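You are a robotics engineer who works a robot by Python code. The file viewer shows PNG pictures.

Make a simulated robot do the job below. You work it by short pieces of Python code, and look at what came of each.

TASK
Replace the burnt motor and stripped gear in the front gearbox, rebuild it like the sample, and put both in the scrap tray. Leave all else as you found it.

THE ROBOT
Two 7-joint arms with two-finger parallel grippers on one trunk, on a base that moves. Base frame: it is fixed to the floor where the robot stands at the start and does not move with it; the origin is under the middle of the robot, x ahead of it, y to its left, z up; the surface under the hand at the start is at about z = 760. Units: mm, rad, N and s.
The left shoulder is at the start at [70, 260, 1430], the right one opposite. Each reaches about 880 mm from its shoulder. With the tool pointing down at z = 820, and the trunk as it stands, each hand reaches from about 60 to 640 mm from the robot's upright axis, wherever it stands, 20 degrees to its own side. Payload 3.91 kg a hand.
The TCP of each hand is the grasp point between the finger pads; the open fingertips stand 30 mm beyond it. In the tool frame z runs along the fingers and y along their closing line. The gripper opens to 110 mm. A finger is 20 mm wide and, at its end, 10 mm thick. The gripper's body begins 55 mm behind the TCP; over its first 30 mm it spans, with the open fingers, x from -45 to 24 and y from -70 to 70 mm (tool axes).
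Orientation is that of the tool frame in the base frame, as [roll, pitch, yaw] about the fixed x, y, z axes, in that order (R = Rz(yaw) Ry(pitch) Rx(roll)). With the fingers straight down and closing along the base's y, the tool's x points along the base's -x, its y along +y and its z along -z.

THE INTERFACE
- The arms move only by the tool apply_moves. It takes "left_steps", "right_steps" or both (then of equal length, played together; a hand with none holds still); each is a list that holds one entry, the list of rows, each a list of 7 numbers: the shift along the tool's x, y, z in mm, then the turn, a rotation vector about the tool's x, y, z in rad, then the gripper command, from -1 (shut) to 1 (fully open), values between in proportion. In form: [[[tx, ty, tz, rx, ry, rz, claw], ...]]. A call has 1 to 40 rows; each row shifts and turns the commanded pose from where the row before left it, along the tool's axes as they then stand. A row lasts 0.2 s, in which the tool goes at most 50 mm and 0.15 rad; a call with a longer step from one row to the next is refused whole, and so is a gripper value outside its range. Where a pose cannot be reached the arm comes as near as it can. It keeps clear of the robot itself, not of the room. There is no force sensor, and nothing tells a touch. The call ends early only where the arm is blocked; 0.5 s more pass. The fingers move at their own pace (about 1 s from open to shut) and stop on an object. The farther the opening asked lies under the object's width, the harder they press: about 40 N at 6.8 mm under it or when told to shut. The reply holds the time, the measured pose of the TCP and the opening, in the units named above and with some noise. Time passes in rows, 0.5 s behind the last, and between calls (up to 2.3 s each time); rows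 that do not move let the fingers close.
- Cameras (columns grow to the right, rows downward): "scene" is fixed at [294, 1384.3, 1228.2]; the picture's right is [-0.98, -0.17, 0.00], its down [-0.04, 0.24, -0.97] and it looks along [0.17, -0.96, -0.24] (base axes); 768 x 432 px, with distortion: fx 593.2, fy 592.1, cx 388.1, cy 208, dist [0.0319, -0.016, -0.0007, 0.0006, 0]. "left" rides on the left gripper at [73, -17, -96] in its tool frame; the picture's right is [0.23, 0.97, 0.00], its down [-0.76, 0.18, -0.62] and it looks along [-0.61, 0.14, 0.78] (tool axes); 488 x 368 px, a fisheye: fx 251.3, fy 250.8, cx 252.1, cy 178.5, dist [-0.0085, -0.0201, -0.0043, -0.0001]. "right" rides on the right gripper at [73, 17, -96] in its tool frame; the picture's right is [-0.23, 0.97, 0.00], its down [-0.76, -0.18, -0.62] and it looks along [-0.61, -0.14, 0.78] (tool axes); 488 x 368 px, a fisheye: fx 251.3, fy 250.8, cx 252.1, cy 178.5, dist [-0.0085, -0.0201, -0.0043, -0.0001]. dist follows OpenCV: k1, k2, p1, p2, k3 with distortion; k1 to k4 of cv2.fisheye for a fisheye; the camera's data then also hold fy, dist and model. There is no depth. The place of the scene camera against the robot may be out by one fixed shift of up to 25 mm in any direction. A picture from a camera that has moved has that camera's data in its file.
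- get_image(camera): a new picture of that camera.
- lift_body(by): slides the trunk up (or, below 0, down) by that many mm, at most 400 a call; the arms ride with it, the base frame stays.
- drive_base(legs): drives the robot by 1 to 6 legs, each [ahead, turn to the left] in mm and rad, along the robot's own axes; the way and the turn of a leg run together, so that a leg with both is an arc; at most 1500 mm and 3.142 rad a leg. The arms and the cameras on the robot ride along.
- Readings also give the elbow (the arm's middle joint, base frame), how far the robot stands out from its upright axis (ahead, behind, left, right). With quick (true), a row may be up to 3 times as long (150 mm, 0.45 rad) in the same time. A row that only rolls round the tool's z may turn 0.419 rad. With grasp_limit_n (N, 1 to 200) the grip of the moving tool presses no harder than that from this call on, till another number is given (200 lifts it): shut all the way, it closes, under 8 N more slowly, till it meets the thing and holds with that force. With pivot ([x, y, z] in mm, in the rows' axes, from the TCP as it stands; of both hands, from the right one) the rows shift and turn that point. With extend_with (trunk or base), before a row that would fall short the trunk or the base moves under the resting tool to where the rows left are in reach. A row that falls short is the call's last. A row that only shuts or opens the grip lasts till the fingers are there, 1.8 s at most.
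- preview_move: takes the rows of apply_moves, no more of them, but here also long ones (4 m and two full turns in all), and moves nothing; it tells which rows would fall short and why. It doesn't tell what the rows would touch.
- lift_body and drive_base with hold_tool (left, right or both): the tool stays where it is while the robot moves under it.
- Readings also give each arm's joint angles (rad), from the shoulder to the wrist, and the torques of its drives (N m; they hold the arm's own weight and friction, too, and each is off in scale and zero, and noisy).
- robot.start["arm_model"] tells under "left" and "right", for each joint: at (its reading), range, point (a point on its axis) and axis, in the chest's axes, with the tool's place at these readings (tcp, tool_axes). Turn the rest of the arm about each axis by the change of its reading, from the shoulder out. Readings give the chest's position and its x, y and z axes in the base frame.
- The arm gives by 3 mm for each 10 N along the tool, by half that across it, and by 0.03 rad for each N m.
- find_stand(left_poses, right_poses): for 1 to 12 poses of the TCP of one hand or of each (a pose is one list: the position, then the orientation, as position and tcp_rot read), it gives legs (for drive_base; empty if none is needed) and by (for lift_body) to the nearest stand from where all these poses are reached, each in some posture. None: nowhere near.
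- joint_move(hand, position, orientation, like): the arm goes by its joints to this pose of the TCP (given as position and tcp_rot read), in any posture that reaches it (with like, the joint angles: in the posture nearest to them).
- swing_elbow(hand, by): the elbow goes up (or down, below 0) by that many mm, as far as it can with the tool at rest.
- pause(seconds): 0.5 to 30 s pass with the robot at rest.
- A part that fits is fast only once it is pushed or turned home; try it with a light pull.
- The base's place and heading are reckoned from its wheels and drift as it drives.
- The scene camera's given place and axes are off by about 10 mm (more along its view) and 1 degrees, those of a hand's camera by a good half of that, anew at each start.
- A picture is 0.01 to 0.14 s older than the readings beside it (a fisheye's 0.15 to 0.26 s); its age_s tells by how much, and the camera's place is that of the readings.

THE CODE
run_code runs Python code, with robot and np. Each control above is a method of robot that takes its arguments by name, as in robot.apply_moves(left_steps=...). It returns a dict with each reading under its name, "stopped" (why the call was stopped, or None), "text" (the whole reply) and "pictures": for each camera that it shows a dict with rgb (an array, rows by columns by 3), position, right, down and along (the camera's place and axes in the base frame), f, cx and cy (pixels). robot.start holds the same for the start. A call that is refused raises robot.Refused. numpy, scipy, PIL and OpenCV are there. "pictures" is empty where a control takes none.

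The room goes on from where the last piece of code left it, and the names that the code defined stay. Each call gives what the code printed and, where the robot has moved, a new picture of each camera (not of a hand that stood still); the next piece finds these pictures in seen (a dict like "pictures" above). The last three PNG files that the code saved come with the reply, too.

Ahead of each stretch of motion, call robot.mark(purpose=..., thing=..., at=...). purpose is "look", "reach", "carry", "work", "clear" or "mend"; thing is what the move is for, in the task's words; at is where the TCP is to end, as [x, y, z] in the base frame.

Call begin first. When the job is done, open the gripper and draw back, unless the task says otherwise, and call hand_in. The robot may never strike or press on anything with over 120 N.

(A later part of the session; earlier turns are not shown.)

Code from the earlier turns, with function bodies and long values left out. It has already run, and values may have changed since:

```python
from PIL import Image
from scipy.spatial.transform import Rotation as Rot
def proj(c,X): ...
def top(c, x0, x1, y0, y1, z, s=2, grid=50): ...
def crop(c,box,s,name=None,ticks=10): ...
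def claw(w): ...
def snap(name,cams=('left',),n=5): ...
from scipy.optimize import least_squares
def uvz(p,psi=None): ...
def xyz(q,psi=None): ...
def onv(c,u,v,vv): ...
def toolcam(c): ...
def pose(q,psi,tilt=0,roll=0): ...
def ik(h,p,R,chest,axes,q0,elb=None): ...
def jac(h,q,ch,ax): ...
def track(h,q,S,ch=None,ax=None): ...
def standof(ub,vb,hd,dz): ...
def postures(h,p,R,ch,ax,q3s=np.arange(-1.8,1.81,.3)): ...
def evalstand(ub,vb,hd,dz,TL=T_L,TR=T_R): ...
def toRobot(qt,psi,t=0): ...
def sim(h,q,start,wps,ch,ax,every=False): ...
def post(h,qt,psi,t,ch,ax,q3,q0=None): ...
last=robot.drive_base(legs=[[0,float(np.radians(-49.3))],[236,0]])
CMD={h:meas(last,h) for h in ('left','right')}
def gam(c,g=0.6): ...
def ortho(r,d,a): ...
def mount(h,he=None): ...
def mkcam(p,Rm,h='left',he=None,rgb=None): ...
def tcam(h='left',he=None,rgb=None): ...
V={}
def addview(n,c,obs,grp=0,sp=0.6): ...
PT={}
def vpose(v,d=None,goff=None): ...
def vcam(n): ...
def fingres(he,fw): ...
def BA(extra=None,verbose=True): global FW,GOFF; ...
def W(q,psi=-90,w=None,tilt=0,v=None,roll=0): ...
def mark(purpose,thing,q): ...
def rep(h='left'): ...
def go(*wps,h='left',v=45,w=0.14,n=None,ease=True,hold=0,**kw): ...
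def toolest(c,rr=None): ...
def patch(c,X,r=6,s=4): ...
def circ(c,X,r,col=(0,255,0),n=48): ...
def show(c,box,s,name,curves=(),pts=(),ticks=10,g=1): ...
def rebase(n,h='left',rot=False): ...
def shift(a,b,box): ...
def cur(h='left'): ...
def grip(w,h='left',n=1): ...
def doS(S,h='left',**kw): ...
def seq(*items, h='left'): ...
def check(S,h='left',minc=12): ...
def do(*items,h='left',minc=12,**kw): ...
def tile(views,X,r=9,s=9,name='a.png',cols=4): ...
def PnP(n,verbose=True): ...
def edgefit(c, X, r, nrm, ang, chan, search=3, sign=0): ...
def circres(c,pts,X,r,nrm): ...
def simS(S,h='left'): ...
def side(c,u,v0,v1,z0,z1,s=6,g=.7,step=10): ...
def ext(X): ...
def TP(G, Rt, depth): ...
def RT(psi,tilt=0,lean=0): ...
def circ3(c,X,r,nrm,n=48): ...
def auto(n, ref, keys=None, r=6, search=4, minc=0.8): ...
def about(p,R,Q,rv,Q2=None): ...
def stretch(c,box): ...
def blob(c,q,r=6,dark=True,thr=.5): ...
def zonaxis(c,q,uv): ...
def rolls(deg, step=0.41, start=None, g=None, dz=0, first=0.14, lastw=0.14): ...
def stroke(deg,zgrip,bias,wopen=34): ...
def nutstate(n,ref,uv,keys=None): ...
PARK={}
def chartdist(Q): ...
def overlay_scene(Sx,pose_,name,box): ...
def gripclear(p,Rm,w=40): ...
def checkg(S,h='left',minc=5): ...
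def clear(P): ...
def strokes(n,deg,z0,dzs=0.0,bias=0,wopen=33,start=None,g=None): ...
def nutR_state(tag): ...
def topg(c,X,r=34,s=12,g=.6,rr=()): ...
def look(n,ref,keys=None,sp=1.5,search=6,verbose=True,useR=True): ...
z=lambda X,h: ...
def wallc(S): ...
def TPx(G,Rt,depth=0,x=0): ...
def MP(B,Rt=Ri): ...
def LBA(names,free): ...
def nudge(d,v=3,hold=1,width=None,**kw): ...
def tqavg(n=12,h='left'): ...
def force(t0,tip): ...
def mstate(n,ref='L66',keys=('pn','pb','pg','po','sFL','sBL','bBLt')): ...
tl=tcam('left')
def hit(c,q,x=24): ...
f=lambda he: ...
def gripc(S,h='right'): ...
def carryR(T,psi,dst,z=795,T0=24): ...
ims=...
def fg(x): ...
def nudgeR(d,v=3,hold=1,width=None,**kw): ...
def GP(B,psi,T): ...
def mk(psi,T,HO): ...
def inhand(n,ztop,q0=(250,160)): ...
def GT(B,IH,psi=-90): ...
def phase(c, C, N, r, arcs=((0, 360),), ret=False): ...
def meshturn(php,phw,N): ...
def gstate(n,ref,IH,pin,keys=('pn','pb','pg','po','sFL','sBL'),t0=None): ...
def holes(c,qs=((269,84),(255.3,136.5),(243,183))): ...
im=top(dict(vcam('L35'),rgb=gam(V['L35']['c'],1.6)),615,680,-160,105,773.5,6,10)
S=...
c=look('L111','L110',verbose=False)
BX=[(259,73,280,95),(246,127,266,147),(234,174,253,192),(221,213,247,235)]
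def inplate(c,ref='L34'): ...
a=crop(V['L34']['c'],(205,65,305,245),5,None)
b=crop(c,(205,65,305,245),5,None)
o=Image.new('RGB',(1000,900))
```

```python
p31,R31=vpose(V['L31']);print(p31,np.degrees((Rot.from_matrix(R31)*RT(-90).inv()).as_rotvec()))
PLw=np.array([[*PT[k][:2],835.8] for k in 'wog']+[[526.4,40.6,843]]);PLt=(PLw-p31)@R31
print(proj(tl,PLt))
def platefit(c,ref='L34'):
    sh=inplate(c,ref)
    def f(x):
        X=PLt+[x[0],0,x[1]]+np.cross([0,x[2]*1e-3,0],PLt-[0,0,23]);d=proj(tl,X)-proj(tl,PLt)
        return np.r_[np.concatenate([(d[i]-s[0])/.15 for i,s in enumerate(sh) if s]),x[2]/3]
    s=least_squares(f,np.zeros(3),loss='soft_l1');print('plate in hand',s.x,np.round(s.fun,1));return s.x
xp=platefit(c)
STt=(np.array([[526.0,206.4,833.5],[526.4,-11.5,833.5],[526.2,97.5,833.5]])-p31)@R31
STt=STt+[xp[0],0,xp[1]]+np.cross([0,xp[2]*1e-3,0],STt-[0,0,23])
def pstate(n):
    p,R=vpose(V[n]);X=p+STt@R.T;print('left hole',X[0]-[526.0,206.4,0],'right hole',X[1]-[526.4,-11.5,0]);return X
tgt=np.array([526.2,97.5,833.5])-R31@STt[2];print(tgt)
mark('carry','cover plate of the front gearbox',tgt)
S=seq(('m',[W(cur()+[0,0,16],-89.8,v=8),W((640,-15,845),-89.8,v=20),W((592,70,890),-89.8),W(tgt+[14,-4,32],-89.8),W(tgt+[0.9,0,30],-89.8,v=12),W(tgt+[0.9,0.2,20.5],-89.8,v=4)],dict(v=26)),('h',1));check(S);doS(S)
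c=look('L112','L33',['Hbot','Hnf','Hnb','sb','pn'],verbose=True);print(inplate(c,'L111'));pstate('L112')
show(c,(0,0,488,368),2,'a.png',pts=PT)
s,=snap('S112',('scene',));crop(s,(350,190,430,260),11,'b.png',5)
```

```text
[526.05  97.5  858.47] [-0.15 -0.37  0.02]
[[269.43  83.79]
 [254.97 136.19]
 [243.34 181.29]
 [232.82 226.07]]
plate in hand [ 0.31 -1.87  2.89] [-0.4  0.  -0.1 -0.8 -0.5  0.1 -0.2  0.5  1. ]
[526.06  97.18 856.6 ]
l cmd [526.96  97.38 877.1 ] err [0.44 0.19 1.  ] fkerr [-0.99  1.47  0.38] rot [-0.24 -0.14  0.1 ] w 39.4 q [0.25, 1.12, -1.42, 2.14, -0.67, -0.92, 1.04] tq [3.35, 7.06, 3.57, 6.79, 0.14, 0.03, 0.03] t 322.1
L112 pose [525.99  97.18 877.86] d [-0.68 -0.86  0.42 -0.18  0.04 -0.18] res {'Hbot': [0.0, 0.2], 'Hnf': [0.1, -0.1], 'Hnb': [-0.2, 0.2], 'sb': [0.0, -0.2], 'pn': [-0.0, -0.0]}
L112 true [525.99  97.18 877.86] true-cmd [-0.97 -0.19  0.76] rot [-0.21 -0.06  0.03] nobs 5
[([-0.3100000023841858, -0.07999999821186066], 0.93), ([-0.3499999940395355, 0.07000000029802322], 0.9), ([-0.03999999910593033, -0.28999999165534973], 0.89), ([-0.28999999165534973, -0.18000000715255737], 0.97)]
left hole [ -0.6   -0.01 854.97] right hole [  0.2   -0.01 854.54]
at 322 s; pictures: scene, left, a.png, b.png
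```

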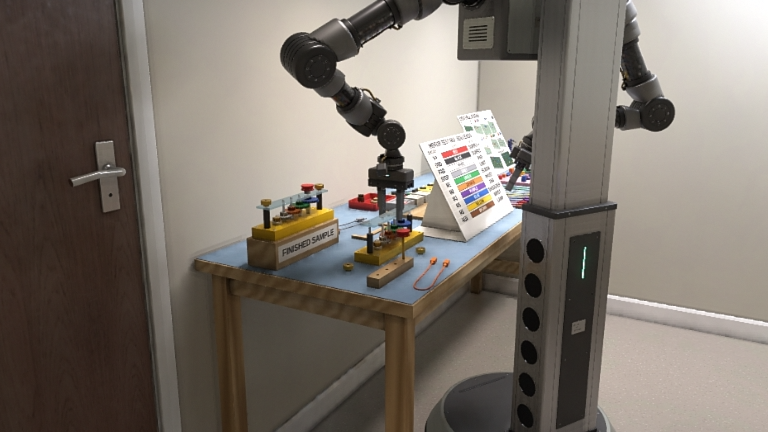

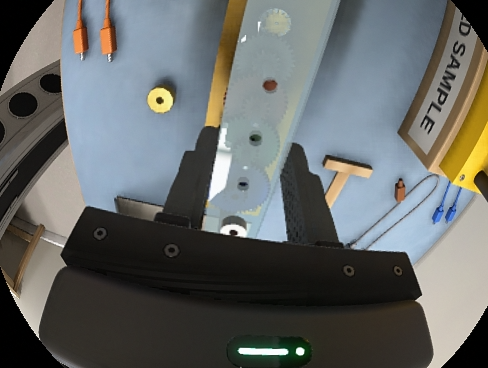

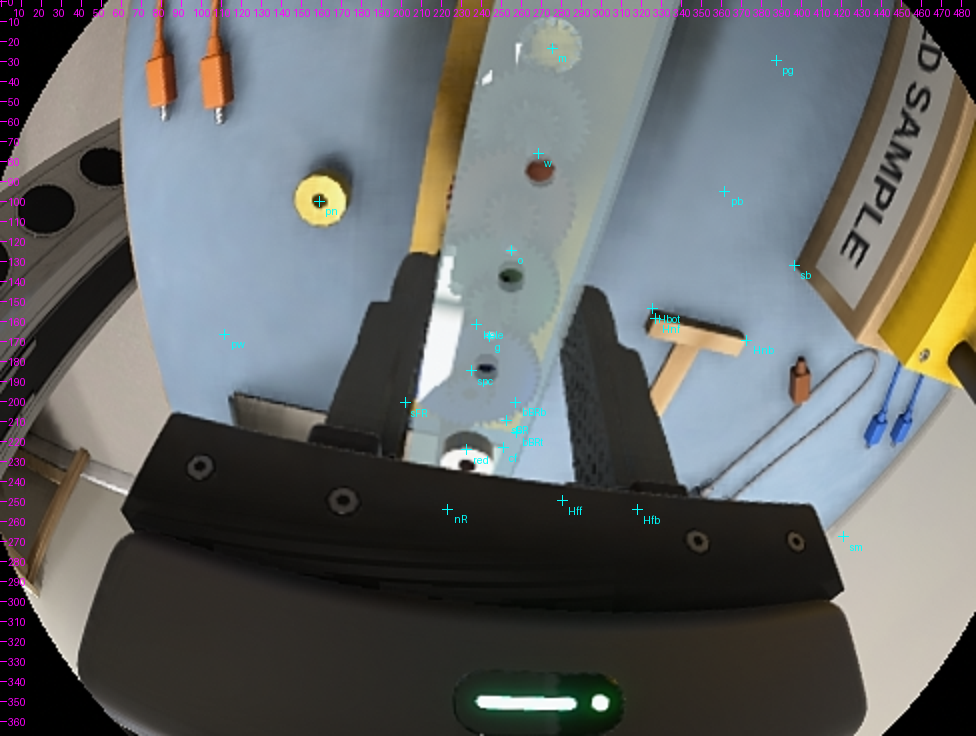

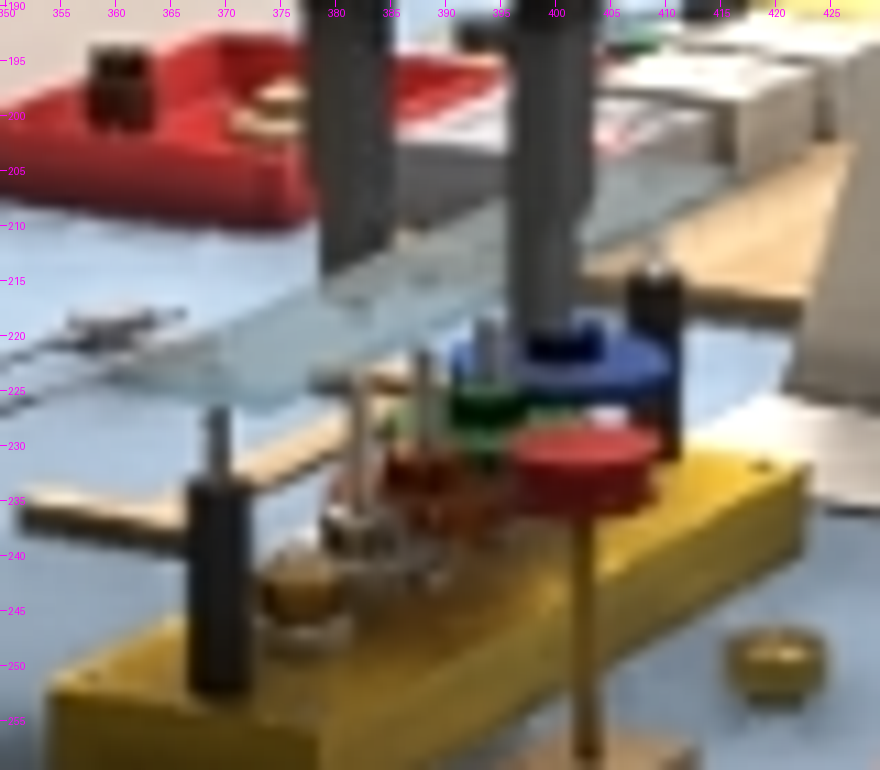

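```python
tq0=np.array(last['left_joint torques'])
do(('m',[W(cur()+[0.15,0,-2.5],-89.95,v=1.5),W(cur()+[0.15,0,-9],-89.95,v=2)]),('h',1))
c=look('L113','L112',verbose=False);print(inplate(c,'L112'));pstate('L113');force(tq0,[0,0,25])
s,=snap('S113',('scene',));crop(s,(350,190,430,260),11,'b.png',5)
```

```text
l cmd [527.11  97.38 868.1 ] err [ 1.4  -1.66 -0.2 ] fkerr [-0.63  1.26 -0.63] rot [-0.17 -0.11  0.12] w 39.4 q [0.23, 1.11, -1.42, 2.11, -0.64, -0.92, 1.0] tq [4.78, 6.94, 4.07, 7.02, 0.17, -0.27, 0.1] t 323.6
L113 true [527.21  97.1  867.6 ] true-cmd [ 0.1  -0.27 -0.5 ] rot [-0.22  0.04  0.02] nobs 5
[([0.28999999165534973, 0.5099999904632568], 0.9), ([0.029999999329447746, 0.1899999976158142], 0.97), ([0.07999999821186066, 0.17000000178813934], 0.93), ([0.019999999552965164, -0.0], 0.99)]
left hole [  0.9   -0.1  844.69] right hole [  1.07  -0.1  844.31]
force [-1.26 -0.25 -2.44] res [ 0.64 -0.83 -0.12  0.08 -0.07 -0.04  0.07]
at 324 s; pictures: scene, left, b.png
```

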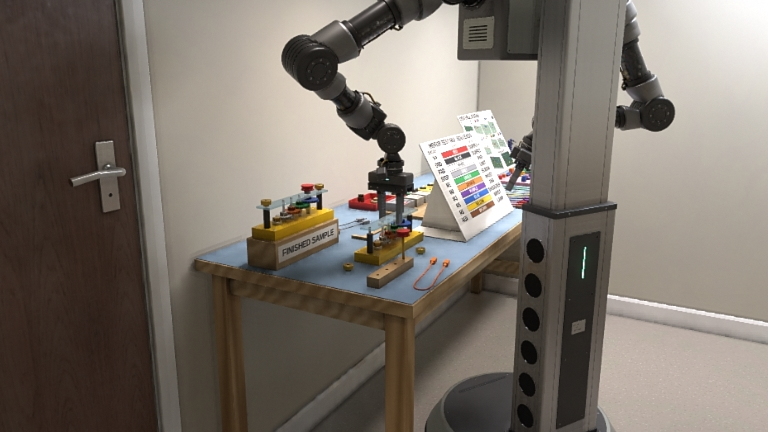

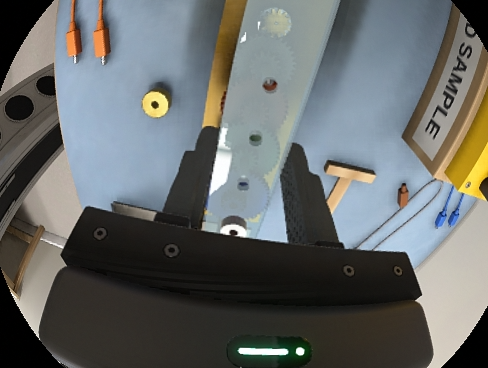

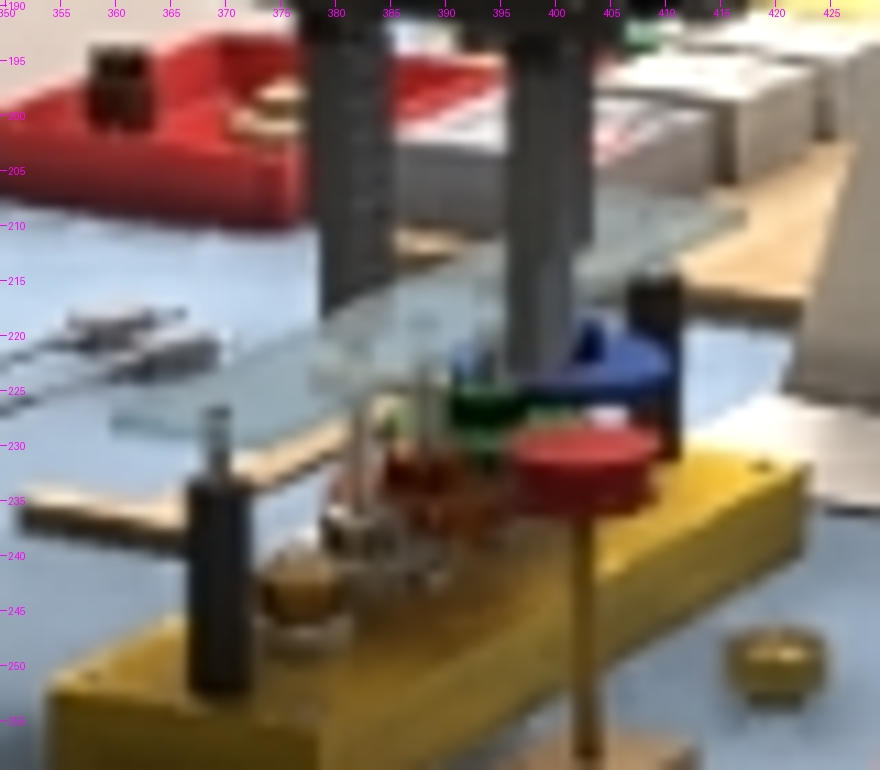

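```python
do(('m',[W(cur()+[-0.6,0.1,-1.5],-89.95,v=1.2),W(cur()+[-0.6,0.1,-7],-89.95,v=1.8)]),('h',1))
c=look('L114','L113',verbose=False);sh=inplate(c,'L112');X=pstate('L114');F=force(tq0,[0,0,25])
if X[2,2]<838.6 and F[2]<5:
    do(('m',[W(cur()+[0,0,833.0-X[2,2]],-89.95,v=1.8)]),('h',1))
    c=look('L115','L114',verbose=False);print(inplate(c,'L112'));X=pstate('L115');F=force(tq0,[0,0,25])
a=crop(V['L31']['c'],(205,65,305,245),5,None);b=crop(c,(205,65,305,245),5,None);o=Image.new('RGB',(1000,900));o.paste(a,(0,0));o.paste(b,(500,0));o.save('a.png')
s,=snap('S115',('scene',));crop(s,(350,190,430,260),11,'b.png',5)
```

```text
l cmd [526.51  97.48 861.1 ] err [ 0.36 -1.55 -1.3 ] fkerr [-1.32  0.73 -0.33] rot [-0.22 -0.18  0.11] w 39.4 q [0.22, 1.1, -1.42, 2.09, -0.61, -0.91, 0.97] tq [2.74, 7.29, 3.43, 7.4, 0.23, 0.07, 0.1] t 325.1
L114 true [525.93  97.04 860.53] true-cmd [-0.59 -0.43 -0.57] rot [-0.18 -0.03  0.03] nobs 5
left hole [ -0.38  -0.14 837.7 ] right hole [ -0.16  -0.14 837.15]
force [ 0.19  0.23 -1.47] res [-0.72  0.28 -0.23  0.17  0.07 -0.02  0.07]
l cmd [526.51  97.48 856.67] err [-0.22 -0.37  0.83] fkerr [-2.18  0.5  -0.03] rot [-0.29 -0.    0.14] w 39.4 q [0.22, 1.09, -1.42, 2.07, -0.59, -0.91, 0.96] tq [3.04, 6.44, 3.42, 7.04, 0.14, -0.03, 0.12] t 326.2
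L115 true [525.86  96.97 857.18] true-cmd [-0.66 -0.51  0.51] rot [-0.18  0.06  0.02] nobs 5
[([0.07999999821186066, 0.6200000047683716], 0.95), ([0.4099999964237213, 0.11999999731779099], 0.74), ([0.3700000047683716, 0.07000000029802322], 0.71), ([0.019999999552965164, -0.029999999329447746], 0.99)]
left hole [ -0.47  -0.22 834.34] right hole [ -0.29  -0.22 833.81]
force [0.05 0.02 0.19] res [-0.27 -0.58 -0.12  0.27  0.   -0.07  0.09]
at 326 s; pictures: scene, left, a.png, b.png
```

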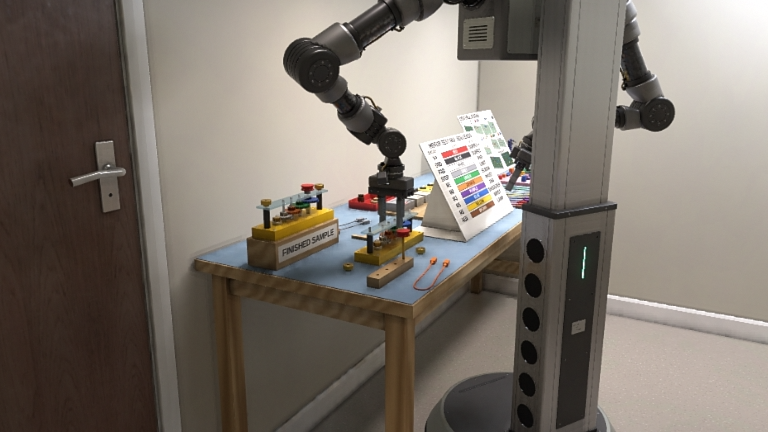

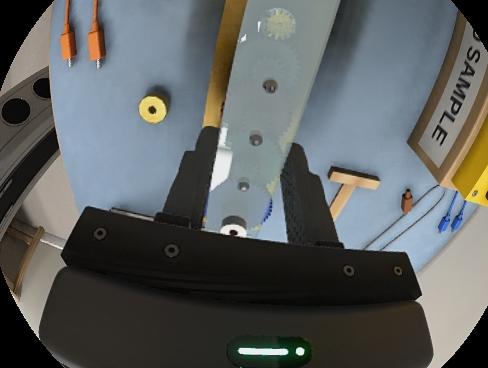

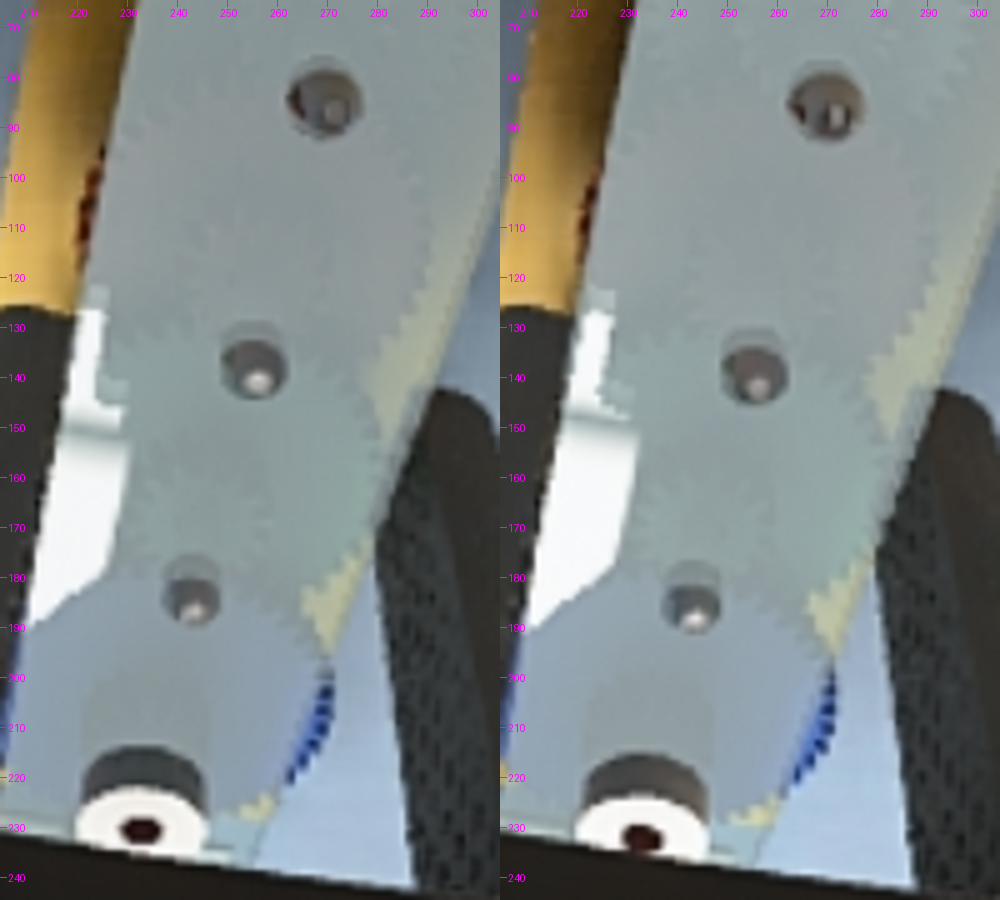

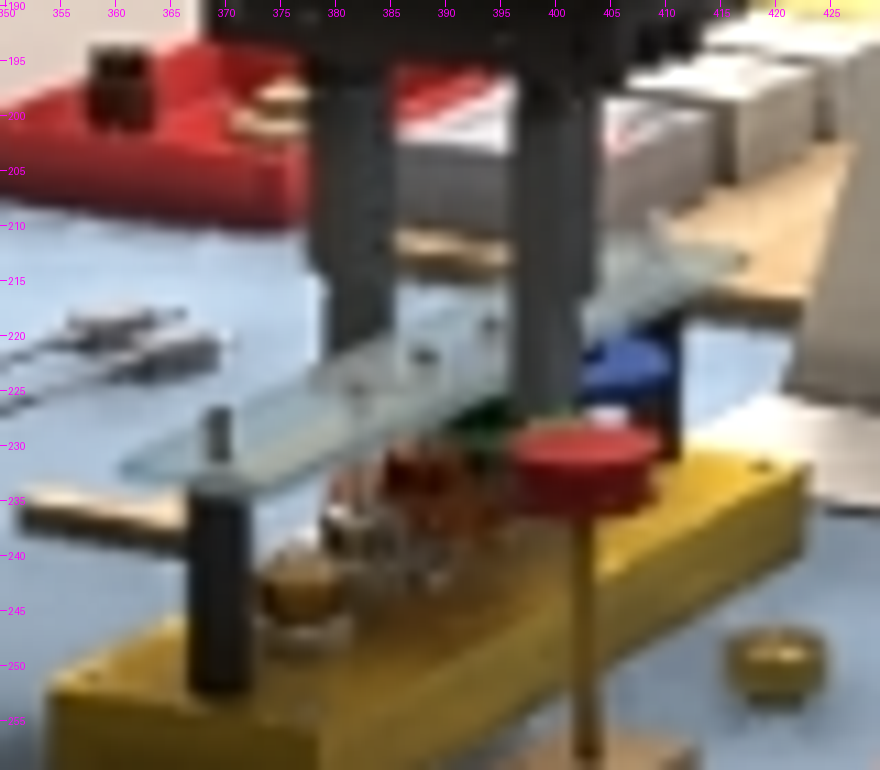

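```python
for n in V:
    if n[0]=='L' and 18<=int(n[1:].split('_')[0])<=30:
        p,R=vpose(V[n]);c=V[n]['c'];x=R[:,0];print(n,p,'psi',round(np.degrees(np.arctan2(-x[1],-x[0])),1),'cmd',uvz(c['cmd'][0]),c['w'],list(V[n]['obs']))
print(PARK.keys(),uvz(PARK['nL'][0]),uvz(PARK['nR'][0]))
ims=[crop(V[n]['c'],(0,0,488,368),1.3,None,20) for n in ['L25','L26','L28_0','L29']]
o=Image.new('RGB',(ims[0].width*2,ims[0].height*2))
for i,im in enumerate(ims): o.paste(im,((i%2)*im.width,(i//2)*im.height))
o.save('a.png')
```

```text
L18 [525.03 207.28 873.38] psi 75.2 cmd [526.05 205.72 872.  ] 38.7 ['nL', 'sFL', 'sBL', 'w', 'h2', 'h3', 'h4', 'm']
L19 [525.71 206.3  872.74] psi 28.9 cmd [526.08 206.16 872.3 ] 24.3 ['sFL', 'w', 'o', 'm', 'h3', 'h4', 'g', 'Hnf', 'sb', 'Hnb', 'Hbot']
L20 [525.76 206.42 872.82] psi 29.9 cmd [526.08 206.16 876.3 ] 24.3 ['sFL', 'w', 'o', 'm', 'h3', 'h4', 'g', 'Hnf', 'sb', 'Hnb', 'Hbot']
L21 [526.   206.54 872.68] psi 28.4 cmd [526.08 206.16 876.  ] 24.6 ['sFL', 'w', 'o', 'm', 'h3', 'h4', 'Hnf', 'sb', 'Hnb', 'Hbot']
L21_0 [525.47 206.15 872.58] psi 26.8 cmd [526.08 206.16 877.1 ] 24.2 ['sFL', 'w', 'o', 'm', 'h3', 'h4', 'Hnf', 'sb', 'Hnb', 'Hbot']
L21_1 [525.2  206.11 872.92] psi 28.3 cmd [526.08 206.16 877.7 ] 24.8 ['sFL', 'w', 'o', 'm', 'h3', 'h4', 'Hnf', 'sb', 'Hnb', 'Hbot']
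L21_2 [526.38 206.36 876.86] psi 28.5 cmd [526.08 206.16 878.6 ] 24.0 ['sFL', 'w', 'o', 'm', 'h3', 'h4', 'Hnf', 'sb', 'Hnb', 'Hbot']
L22 [539.96 284.26 792.06] psi 30.1 cmd [540. 285. 791.] 24.0 ['sFL', 'sBL', 'bBLt', 'm', 'h3', 'h4', 'tL']
L24 [527.54   9.92 890.72] psi -124.9 cmd [526.31  12.   890.  ] 35.4 ['nR', 'g', 'sBR', 'sFR', 'bBRt', 'cf', 'Hnf', 'Hnb', 'Hff', 'Hfb']
L25 [526.05 -12.27 870.56] psi -165.0 cmd [526.37 -11.06 872.  ] 34.1 ['nR', 'g', 'sBR', 'bBRt', 'cf', 'Hff']
L26 [527.59 -12.37 870.53] psi -68.6 cmd [526.37 -11.36 872.3 ] 24.7 ['g', 'sFR', 'sBR', 'Hnf', 'Hbot', 'Hnb']
L26_0 [527.77 -12.1  872.17] psi -70.1 cmd [526.37 -11.36 872.85] 24.4 ['g', 'sFR', 'sBR', 'Hnf', 'Hbot', 'Hnb']
L26_1 [527.67 -11.39 873.34] psi -70.4 cmd [526.37 -11.36 873.4 ] 24.4 ['g', 'sFR', 'sBR', 'Hnf', 'Hbot', 'Hnb']
L26_2 [526.88 -11.07 872.44] psi -68.5 cmd [526.37 -11.36 873.95] 24.3 ['g', 'sFR', 'sBR', 'Hnf', 'Hbot', 'Hnb']
L27_0 [527.44 -11.93 873.5 ] psi -68.8 cmd [526.37 -11.36 877.8 ] 25.0 ['g', 'sFR', 'sBR', 'Hnf', 'Hbot', 'Hnb']
L27_1 [527.48 -11.7  872.65] psi -68.6 cmd [526.37 -11.36 877.8 ] 24.3 ['g', 'sFR', 'sBR', 'Hnf', 'Hbot', 'Hnb']
L28_0 [527.29 -12.88 876.46] psi -68.6 cmd [526.37 -11.36 878.  ] 24.3 ['g', 'sFR', 'Hnf', 'Hbot', 'Hnb']
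L29 [445.19  84.22 790.14] psi -90.0 cmd [445.  85. 791.] 24.3 ['m', 'w']
L30 [527.55  97.42 860.71] psi -89.9 cmd [526.2  97.5 861.5] 52.5 ['w', 'o', 'g', 'm', 'Hbot', 'Hnf', 'Hnb', 'sb']
Traceback (most recent call last):
  File "code173", line 4, in <module>
    print(PARK.keys(),uvz(PARK['nL'][0]),uvz(PARK['nR'][0]))
                          ~~~~~~~~~~^^^
KeyError: 0
at 326 s; pictures: none, as the robot has not moved
```

```python
print(PARK['nL'],PARK['nR'])
mark('work','cover plate of the front gearbox',cur()+[0,0,-1.5])
do(('m',[W(cur()+[0.3,0.2,-1.5],-89.95,v=1.5)]),('h',1),('g',52),('h',1))
c=look('L116','L114',verbose=False)
show(c,(205,65,305,245),5,'b.png')
mark('reach','right thumb nut',(444.8,84.6,792))
S=seq(('m',[W(cur()+[0,0,14],-89.95,52,v=14),W((522,97,884),-88,50,v=18),W((478,90,880),-80,44),W((447,85.5,845),-70,38),W((445.6,85.2,815),-68,38,v=26),W((445.6,85.2,800),-68,38,v=10)],dict(v=40)),('h',1))
check(S);doS(S)
c,=snap('L117');addview('L117',c,{},sp=1.5);c=vcam('L117')
show(c,(0,0,488,368),2,'a.png',pts=PT)
```

```text
{'cmd': (array([601.09, 107.33, 791.  ]), Rotation.from_matrix(array([[-0.98, -0.21, -0.  ],
                            [-0.21,  0.98,  0.  ],
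                            [ 0.  ,  0.  , -1.  ]]))), 'true': (array([540.3 , 283.85, 792.18]), array([[-0.87, -0.5 ,  0.  ],
       [-0.5 ,  0.87, -0.  ],
       [-0.  , -0.  , -1.  ]])), 'view': 'L22'} {'cmd': (array([449.78, -54.32, 791.  ]), Rotation.from_matrix(array([[ 0.3 ,  0.95,  0.  ],
                            [ 0.95, -0.3 ,  0.  ],
                            [ 0.  ,  0.  , -1.  ]]))), 'true': (array([445.19,  84.22, 790.14]), array([[-0.  ,  1.  , -0.  ],
       [ 1.  ,  0.  , -0.01],
       [-0.01, -0.  , -1.  ]])), 'view': 'L29'}
l cmd [526.81  97.68 855.17] err [-0.08  1.67 -0.37] fkerr [-2.52  1.97 -1.24] rot [-0.26 -0.14  0.24] w 52.2 q [0.21, 1.09, -1.42, 2.06, -0.57, -0.9, 0.94] tq [3.27, 7.42, 3.2, 6.75, 0.2, -0.01, 0.1] t 327.7
L116 true [526.19  98.95 853.92] true-cmd [-0.62  1.27 -1.25] rot [-0.18 -0.13  0.07] nobs 5
l cmd [445.6  85.2 800. ] err [-0.16 -1.51 -1.  ] fkerr [-1.78  0.13 -0.34] rot [ 0.   -0.19  0.2 ] w 37.9 q [0.02, 0.92, -1.47, 1.94, -0.18, -1.01, 1.02] tq [-0.29, 5.82, 1.08, 7.65, 0.13, -0.02, -0.02] t 329.6
at 330 s; pictures: scene, left, b.png, a.png
```

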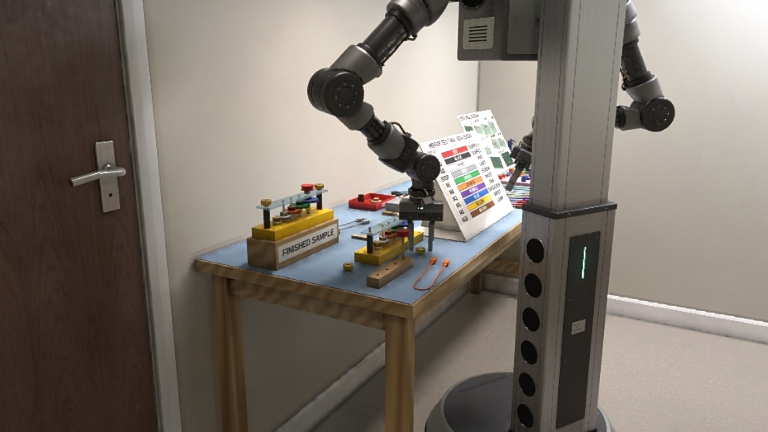

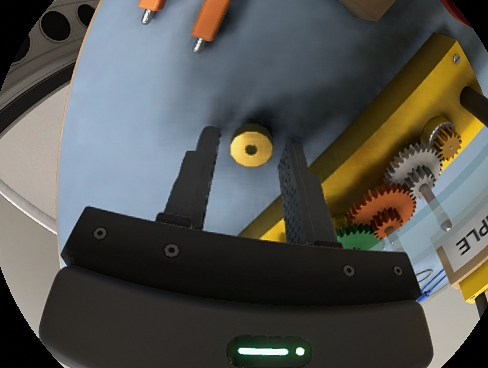

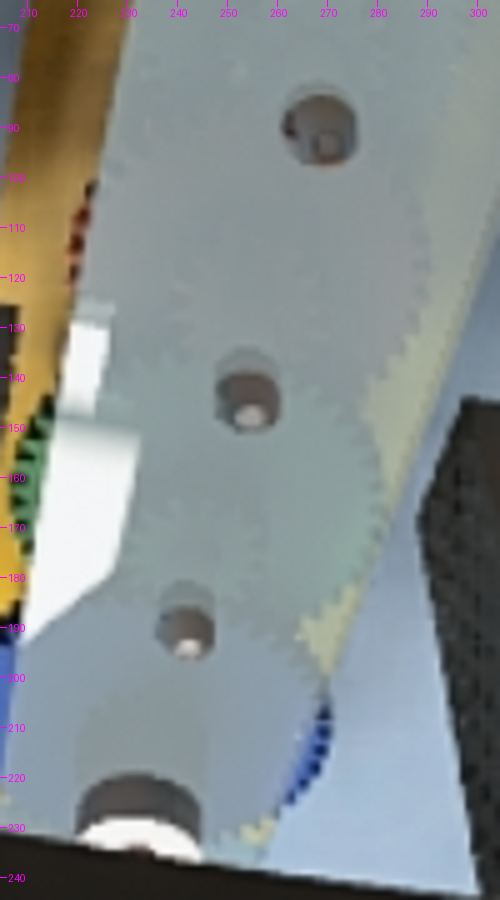

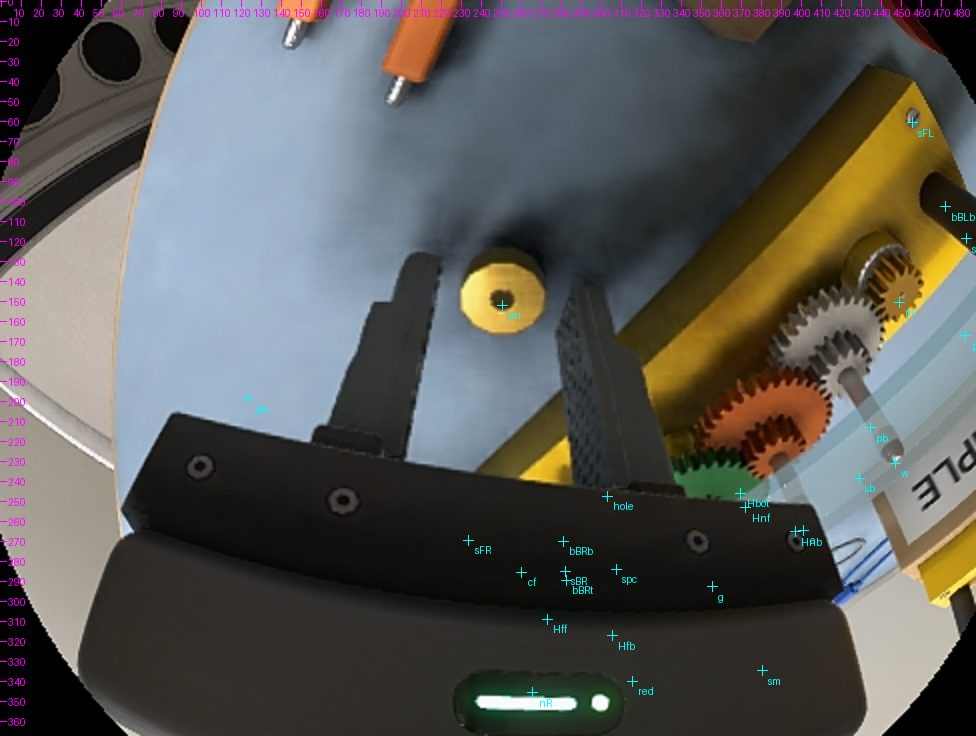

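```python
c=V['L117']['c'];V['L117']['obs']={'pn':blob(c,(250.2,149),8),'sFL':(455.6,57.6,.7),'m':(449.3,147.5,.8),'w':(447,228.3,.8)}
PnP('L117');off=vpose(V['L117'])[0]-cur();print(off)
do(('m',[W(np.r_[PT['pn'][:2],792.2]-off*[1,1,.7],-68,34)],dict(v=4)),('g',0),('h',1))
c=look('L118','L117',['sFL','m','w'],verbose=False)
IN=inhand('L118',774.0,(250,159));IN['bot']=IN['top']-14.3*IN['n']
SR_=np.array([526.4,-11.5,0])
mark('carry','right thumb nut',(526.4,-11.5,874))
S=seq(('m',[W(cur()+[0,0,20],-68,v=16),W((455,72,860),-68),W((495,20,895),-68),(*GT(SR_+[0,0.3,863],IN,-68),None,26),(*GT(SR_+[0,0.3,853],IN,-68),None,5)],dict(v=42)),('h',1))
check(S);print(gripc(S,'left'));doS(S)
c=gstate('L119','L28_0',IN,SR_,keys=None)
show(c,(0,0,488,368),2,'a.png',pts=PT)
```

```text
L117 pose [445.21  83.35 800.4 ] d [ 0.76 -1.21  0.87 -0.21 -0.03 -0.3 ] res {'pn': [-0.1, -0.0], 'sFL': [-0.3, 0.7], 'm': [0.0, 0.3], 'w': [0.8, -0.4]}
[-0.39 -1.85  0.4 ]
l cmd [445.16  86.44 791.92] err [ 0.34 -0.64  0.48] fkerr [-2.07  1.03 -0.08] rot [ 0.  -0.1 -0. ] w 24.8 q [0.01, 0.92, -1.48, 1.91, -0.16, -0.99, 1.0] tq [-0.48, 5.14, 0.94, 7.01, 0.13, 0.0, 0.04] t 331.3
L118 true [445.31  85.92 790.95] true-cmd [ 0.15 -0.52 -0.98] rot [ 0.02 -0.01 -0.03] nobs 3
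hole px [249.34 161.59] top in tool [-1.05 -0.14 16.95]
[100.  97.  87.  57.  30.  12.  10.  11.  11.  11.]
l cmd [526.14 -10.16 884.25] err [-0.   -0.47  1.05] fkerr [-1.67  1.34  0.96] rot [-0.15 -0.04  0.07] w 24.8 q [0.61, 0.78, -1.62, 2.13, -1.21, -0.95, 2.11] tq [8.97, 2.95, 5.41, 6.9, 0.11, -0.12, 0.0] t 333.4
L119 true [524.99  -9.42 885.84] true-cmd [-1.15  0.74  1.59] rot [-0.08  0.04  0.06] nobs 5
gear bottom [525.22 -10.5  854.59] off pin [-1.18  1.  ] hole px [0.08 0.52]
at 333 s; pictures: scene, left, a.png
```

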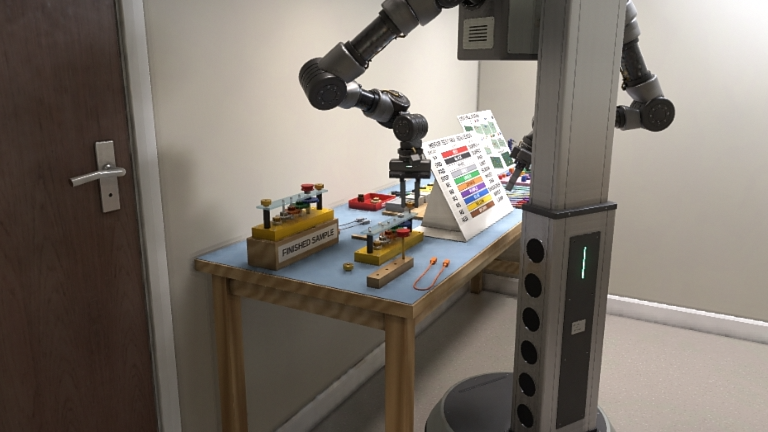

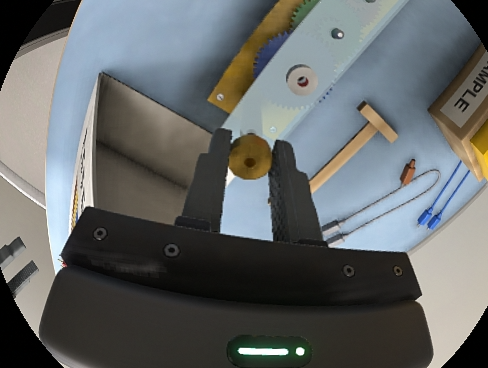

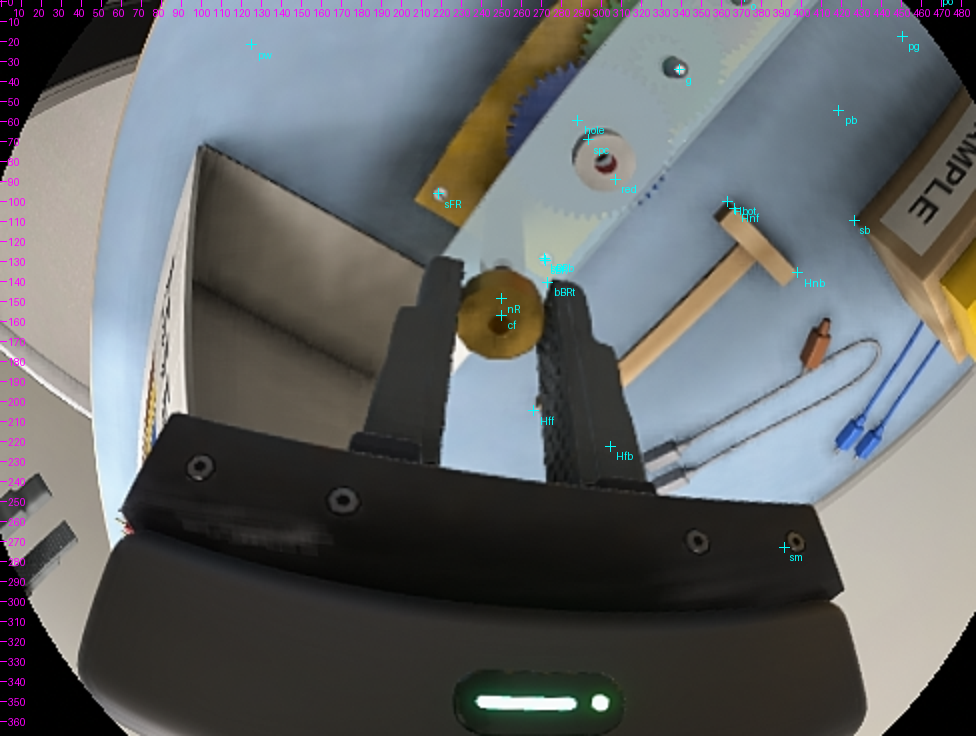

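```python
tq0=np.array(last['left_joint torques'])
do(('m',[W(cur()+[0.9,-0.8,-2],-68,v=1.5),W(cur()+[0.9,-0.8,-8],-68,v=2)]),('h',1))
c=gstate('L120','L119',IN,SR_,keys=None,t0=tq0);p,R=vpose(V['L120']);b=p+R@IN['bot']
if b[2]<847.6:
    e=(b-SR_)[:2]*.5
    do(('m',[W(cur()+[-e[0],-e[1],840.5-b[2]],-68,v=2)]),('h',1))
    c=gstate('L121','L119',IN,SR_,keys=None,t0=tq0)
```

```text
l cmd [527.04 -10.96 876.25] err [0.36 0.31 0.05] fkerr [-2.14  1.01  0.12] rot [-0.14 -0.06  0.18] w 24.8 q [0.59, 0.78, -1.62, 2.1, -1.16, -0.96, 2.05] tq [9.39, 1.96, 4.78, 7.21, 0.2, -0.01, 0.12] t 334.9
L120 true [526.65 -10.76 875.71] true-cmd [-0.39  0.2  -0.54] rot [-0.02  0.05  0.1 ] nobs 5
gear bottom [526.88 -11.81 844.46] off pin [ 0.48 -0.31] hole px [0.1  0.46]
force [ 0.58  0.52 -0.37] res [ 0.5  -0.57 -0.68 -0.01 -0.03 -0.01  0.12]
l cmd [526.8  -10.81 872.28] err [ 0.09 -0.85  2.92] fkerr [-0.91  1.84  1.61] rot [-0.17 -0.03  0.27] w 24.8 q [0.58, 0.78, -1.61, 2.09, -1.14, -0.95, 2.02] tq [8.51, 2.34, 4.38, 5.23, 0.12, -0.06, 0.15] t 335.8
L121 true [526.4  -10.21 873.55] true-cmd [-0.4   0.6   1.27] rot [-0.05  0.05  0.13] nobs 5
gear bottom [526.63 -11.28 842.3 ] off pin [0.23 0.22] hole px [0.08 0.12]
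force [0.15 0.24 7.42] res [ 0.63 -0.45 -0.3  -0.2  -0.03  0.03  0.15]
at 336 s; pictures: scene, left, a.png
```

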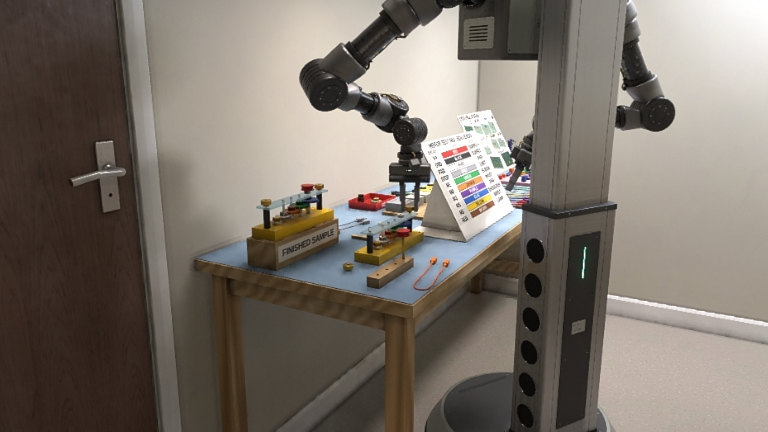

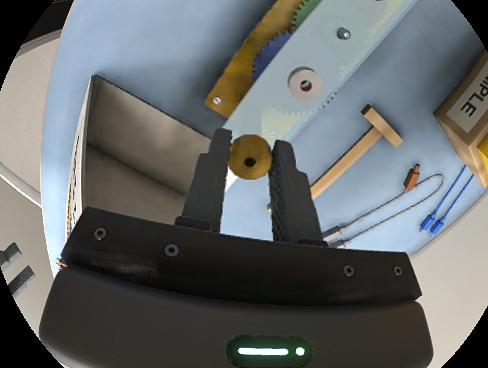

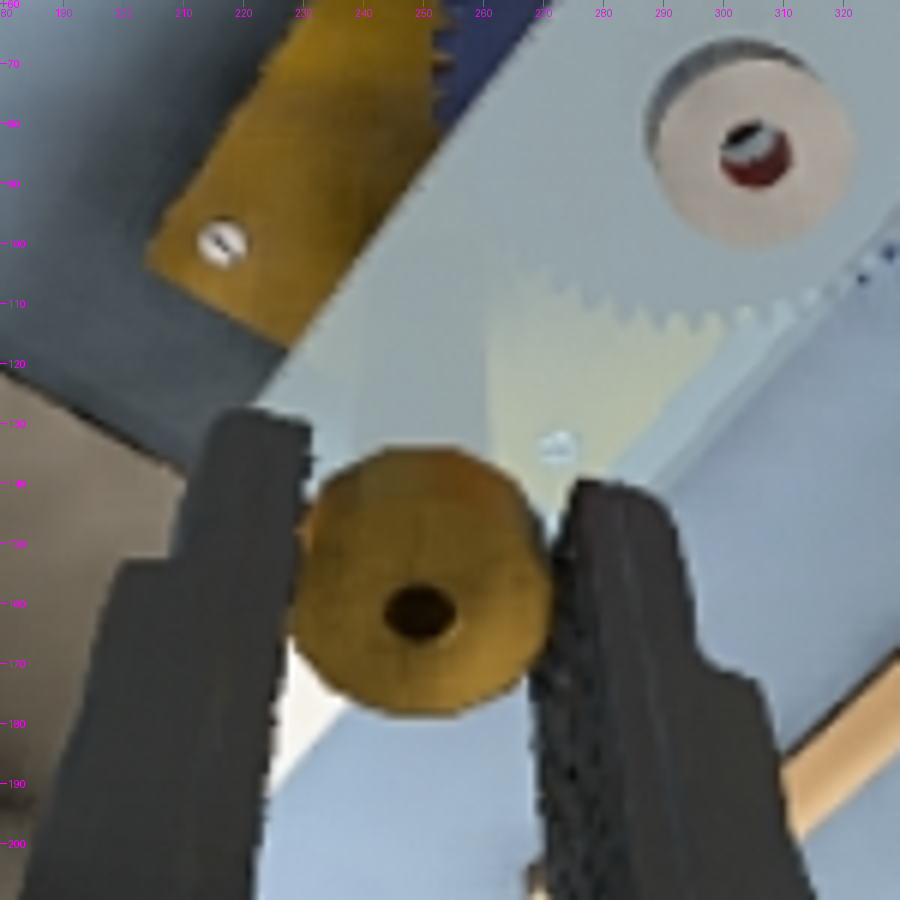

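```python
mark('work','right thumb nut',(526.4,-11.4,872))
p0,R0_=CMD['left'];pc=xyz([526.5,-11.3,872.3])
S=[(xyz([526.6,-11.2,872.3]),R0_,-1)];S+=rolls(-100,.418,S[-1][:2],-1,first=.25,lastw=.25)
S+=[(*S[-1][:2],claw(33)),(pc,S[-1][1],claw(33))]
S2=strokes(2,-100,872.3,start=S[-1][:2],g=claw(33))[1:]
S+=S2+[S2[-1]]
print(len(S),gripc(S,'left').min());check(S);doS(S)
def nutz(n,ref,axis,keys=None):
    c=look(n,ref,keys,verbose=False);q=blob(c,proj(c,np.r_[axis[:2],855]),9);q=blob(c,q,8);print('nut top',zonaxis(c,q,axis[:2]),np.round(q,1),'tq7',last['left_joint torques'][6]);return c
c=nutz('L122','L25',SR_,['g','sBR','bBRt','cf','Hff']);show(c,(0,0,488,368),2,'a.png',pts=PT)
```

```text
32 10.0
l cmd [526.5 -11.3 872.3] err [ 1.9  -1.14  1.1 ] fkerr [0.91 0.99 0.4 ] rot [-0.24 -0.21  0.14] w 24.2 q [0.74, 0.76, -1.84, 2.09, -1.01, -0.93, 0.31] tq [8.86, 1.89, 2.85, 7.58, -0.12, 0.49, -0.01] t 344.7
L122 true [527.39 -11.21 872.66] true-cmd [0.89 0.09 0.36] rot [-0.16 -0.08  0.18] nobs 5
nut top (np.float64(856.6641572550163), array([ 0.02, -0.04])) [249.7 162.6] tq7 -0.01
at 345 s; pictures: scene, left, a.png
```

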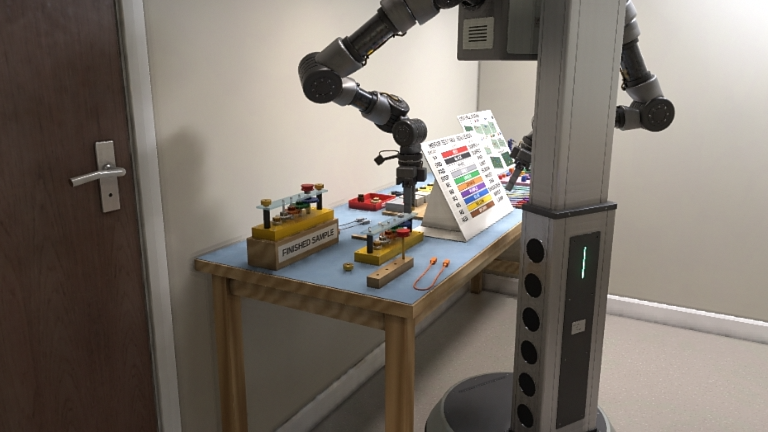

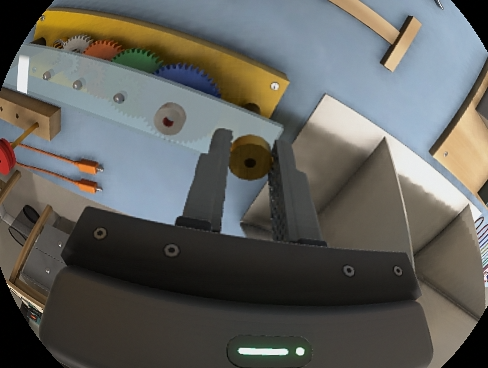

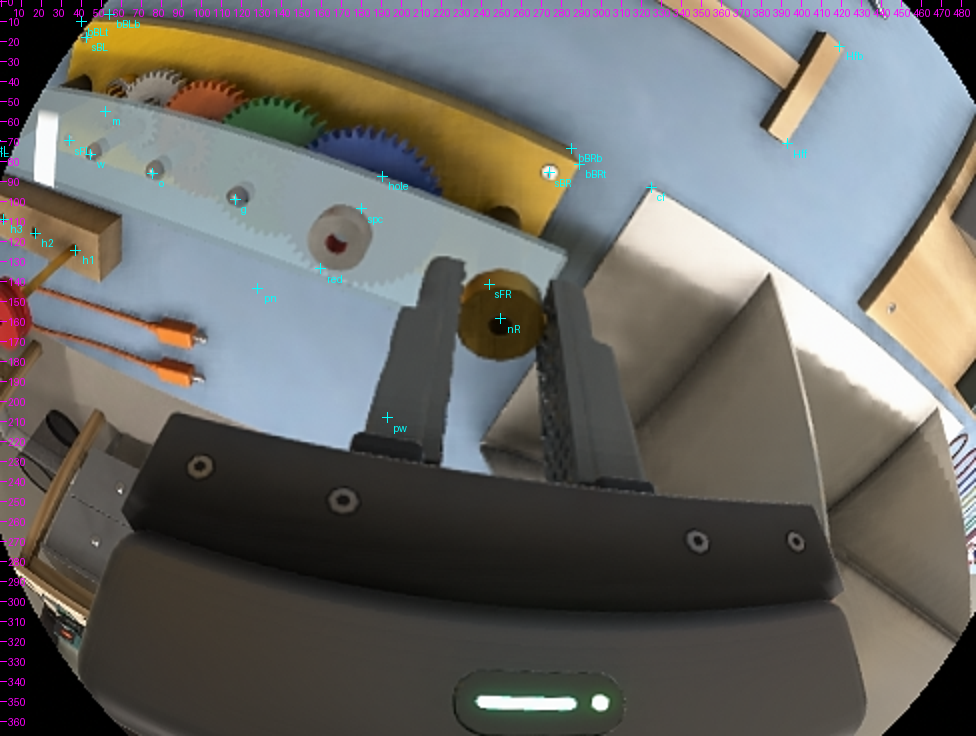

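```python
S=strokes(3,-100,872.3,bias=-1.6);S+=[S[-1]];print(len(S));check(S);doS(S)
c=nutz('L123','L122',SR_);force(np.array([8.86,1.89,2.85,7.58,-0.12,0.49,0.05]),[0,0,25])
show(c,(200,110,300,200),8,'a.png',g=.7)
```

```text
39
l cmd [526.5 -11.3 870.7] err [ 2.09 -1.08  2.2 ] fkerr [0.12 1.43 0.85] rot [-0.26 -0.35  0.59] w 24.2 q [0.73, 0.76, -1.84, 2.09, -1.0, -0.94, 0.32] tq [8.07, 0.91, 2.71, 7.67, 0.35, 0.55, 0.07] t 355.4
L123 true [528.24  -9.52 872.17] true-cmd [1.74 1.78 1.47] rot [-0.19 -0.29  0.52] nobs 3
nut top (np.float64(853.9986904840064), array([-0.49,  1.07])) [249.6 162.6] tq7 0.07
force [0.74 2.07 3.75] res [-0.49  0.17 -0.37  0.35  0.03 -0.06  0.02]
at 355 s; pictures: scene, a.png
```

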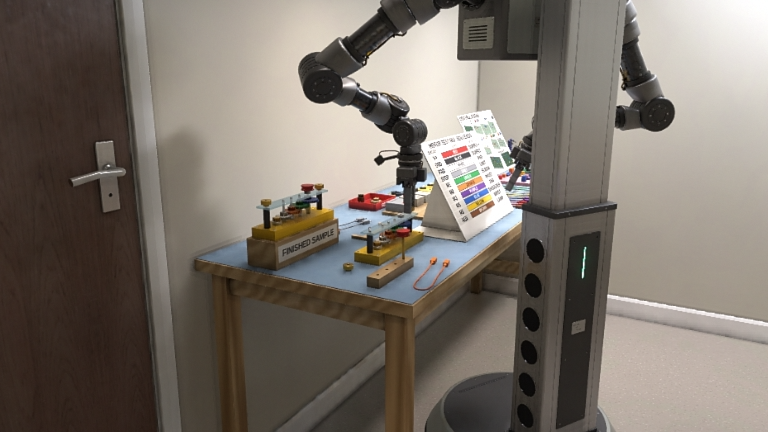

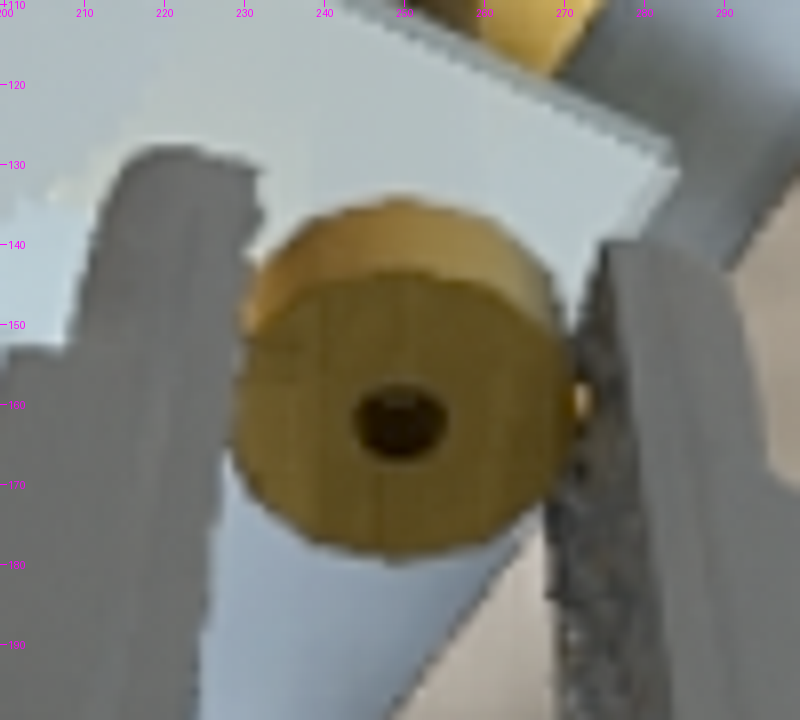

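```python
print(V['L122']['obs'],V['L123']['obs'])
ims=[]
for n in ['L122','L123']:
    for b in [(260,70,340,110),(95,85,175,125),(370,10,450,80),(20,100,100,140)]: ims.append(crop(gam(V[n]['c'],.8),(b[0],b[1],b[2],b[1]+70),5,None,10))
o=Image.new('RGB',(400*4,700))
for i,im in enumerate(ims): o.paste(im,((i%4)*400,(i//4)*350))
o.save('a.png')
for b in [(262,72,296,98),(312,84,340,108),(378,52,404,76),(400,10,424,34),(106,88,130,112),(28,104,64,142),(70,158,104,196),(432,140,458,166)]:
    try: print(b,shift(V['L122']['c'],V['L123']['c'],b))
    except Exception as e: print(b,'x')
```

```text
{'g': (116.70052794702498, 98.83490584605606), 'sBR': (274.32000308988853, 85.90384271707977), 'bBRt': (289.38283133722416, 81.41235530175373), 'cf': (325.06010593160994, 93.73448255456555, 0.6), 'Hff': (392.54686432287383, 71.81095075561177)} {'sBR': (275.59361943619405, 87.94929972164157), 'bBRt': (290.65269604038906, 84.03175593441706), 'cf': (324.46401368440524, 98.40718646772704, 0.6)}
(262, 72, 296, 98) (array([1.29, 1.9 ], dtype=float32), 0.9461824807294429)
(312, 84, 340, 108) (array([-0.96,  4.85], dtype=float32), 0.9851509881482464)
(378, 52, 404, 76) (array([1.1 , 8.31], dtype=float32), 0.970647734565602)
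(400, 10, 424, 34) x
(106, 88, 130, 112) (array([ 1.36, -6.6 ], dtype=float32), 0.8621445287305828)
(28, 104, 64, 142) (array([ -3.6 , -10.05], dtype=float32), 0.9798326879828221)
(70, 158, 104, 196) x
(432, 140, 458, 166) (array([ 3.  , -0.44], dtype=float32), 0.9467146154736773)
at 355 s; pictures: a.png
```

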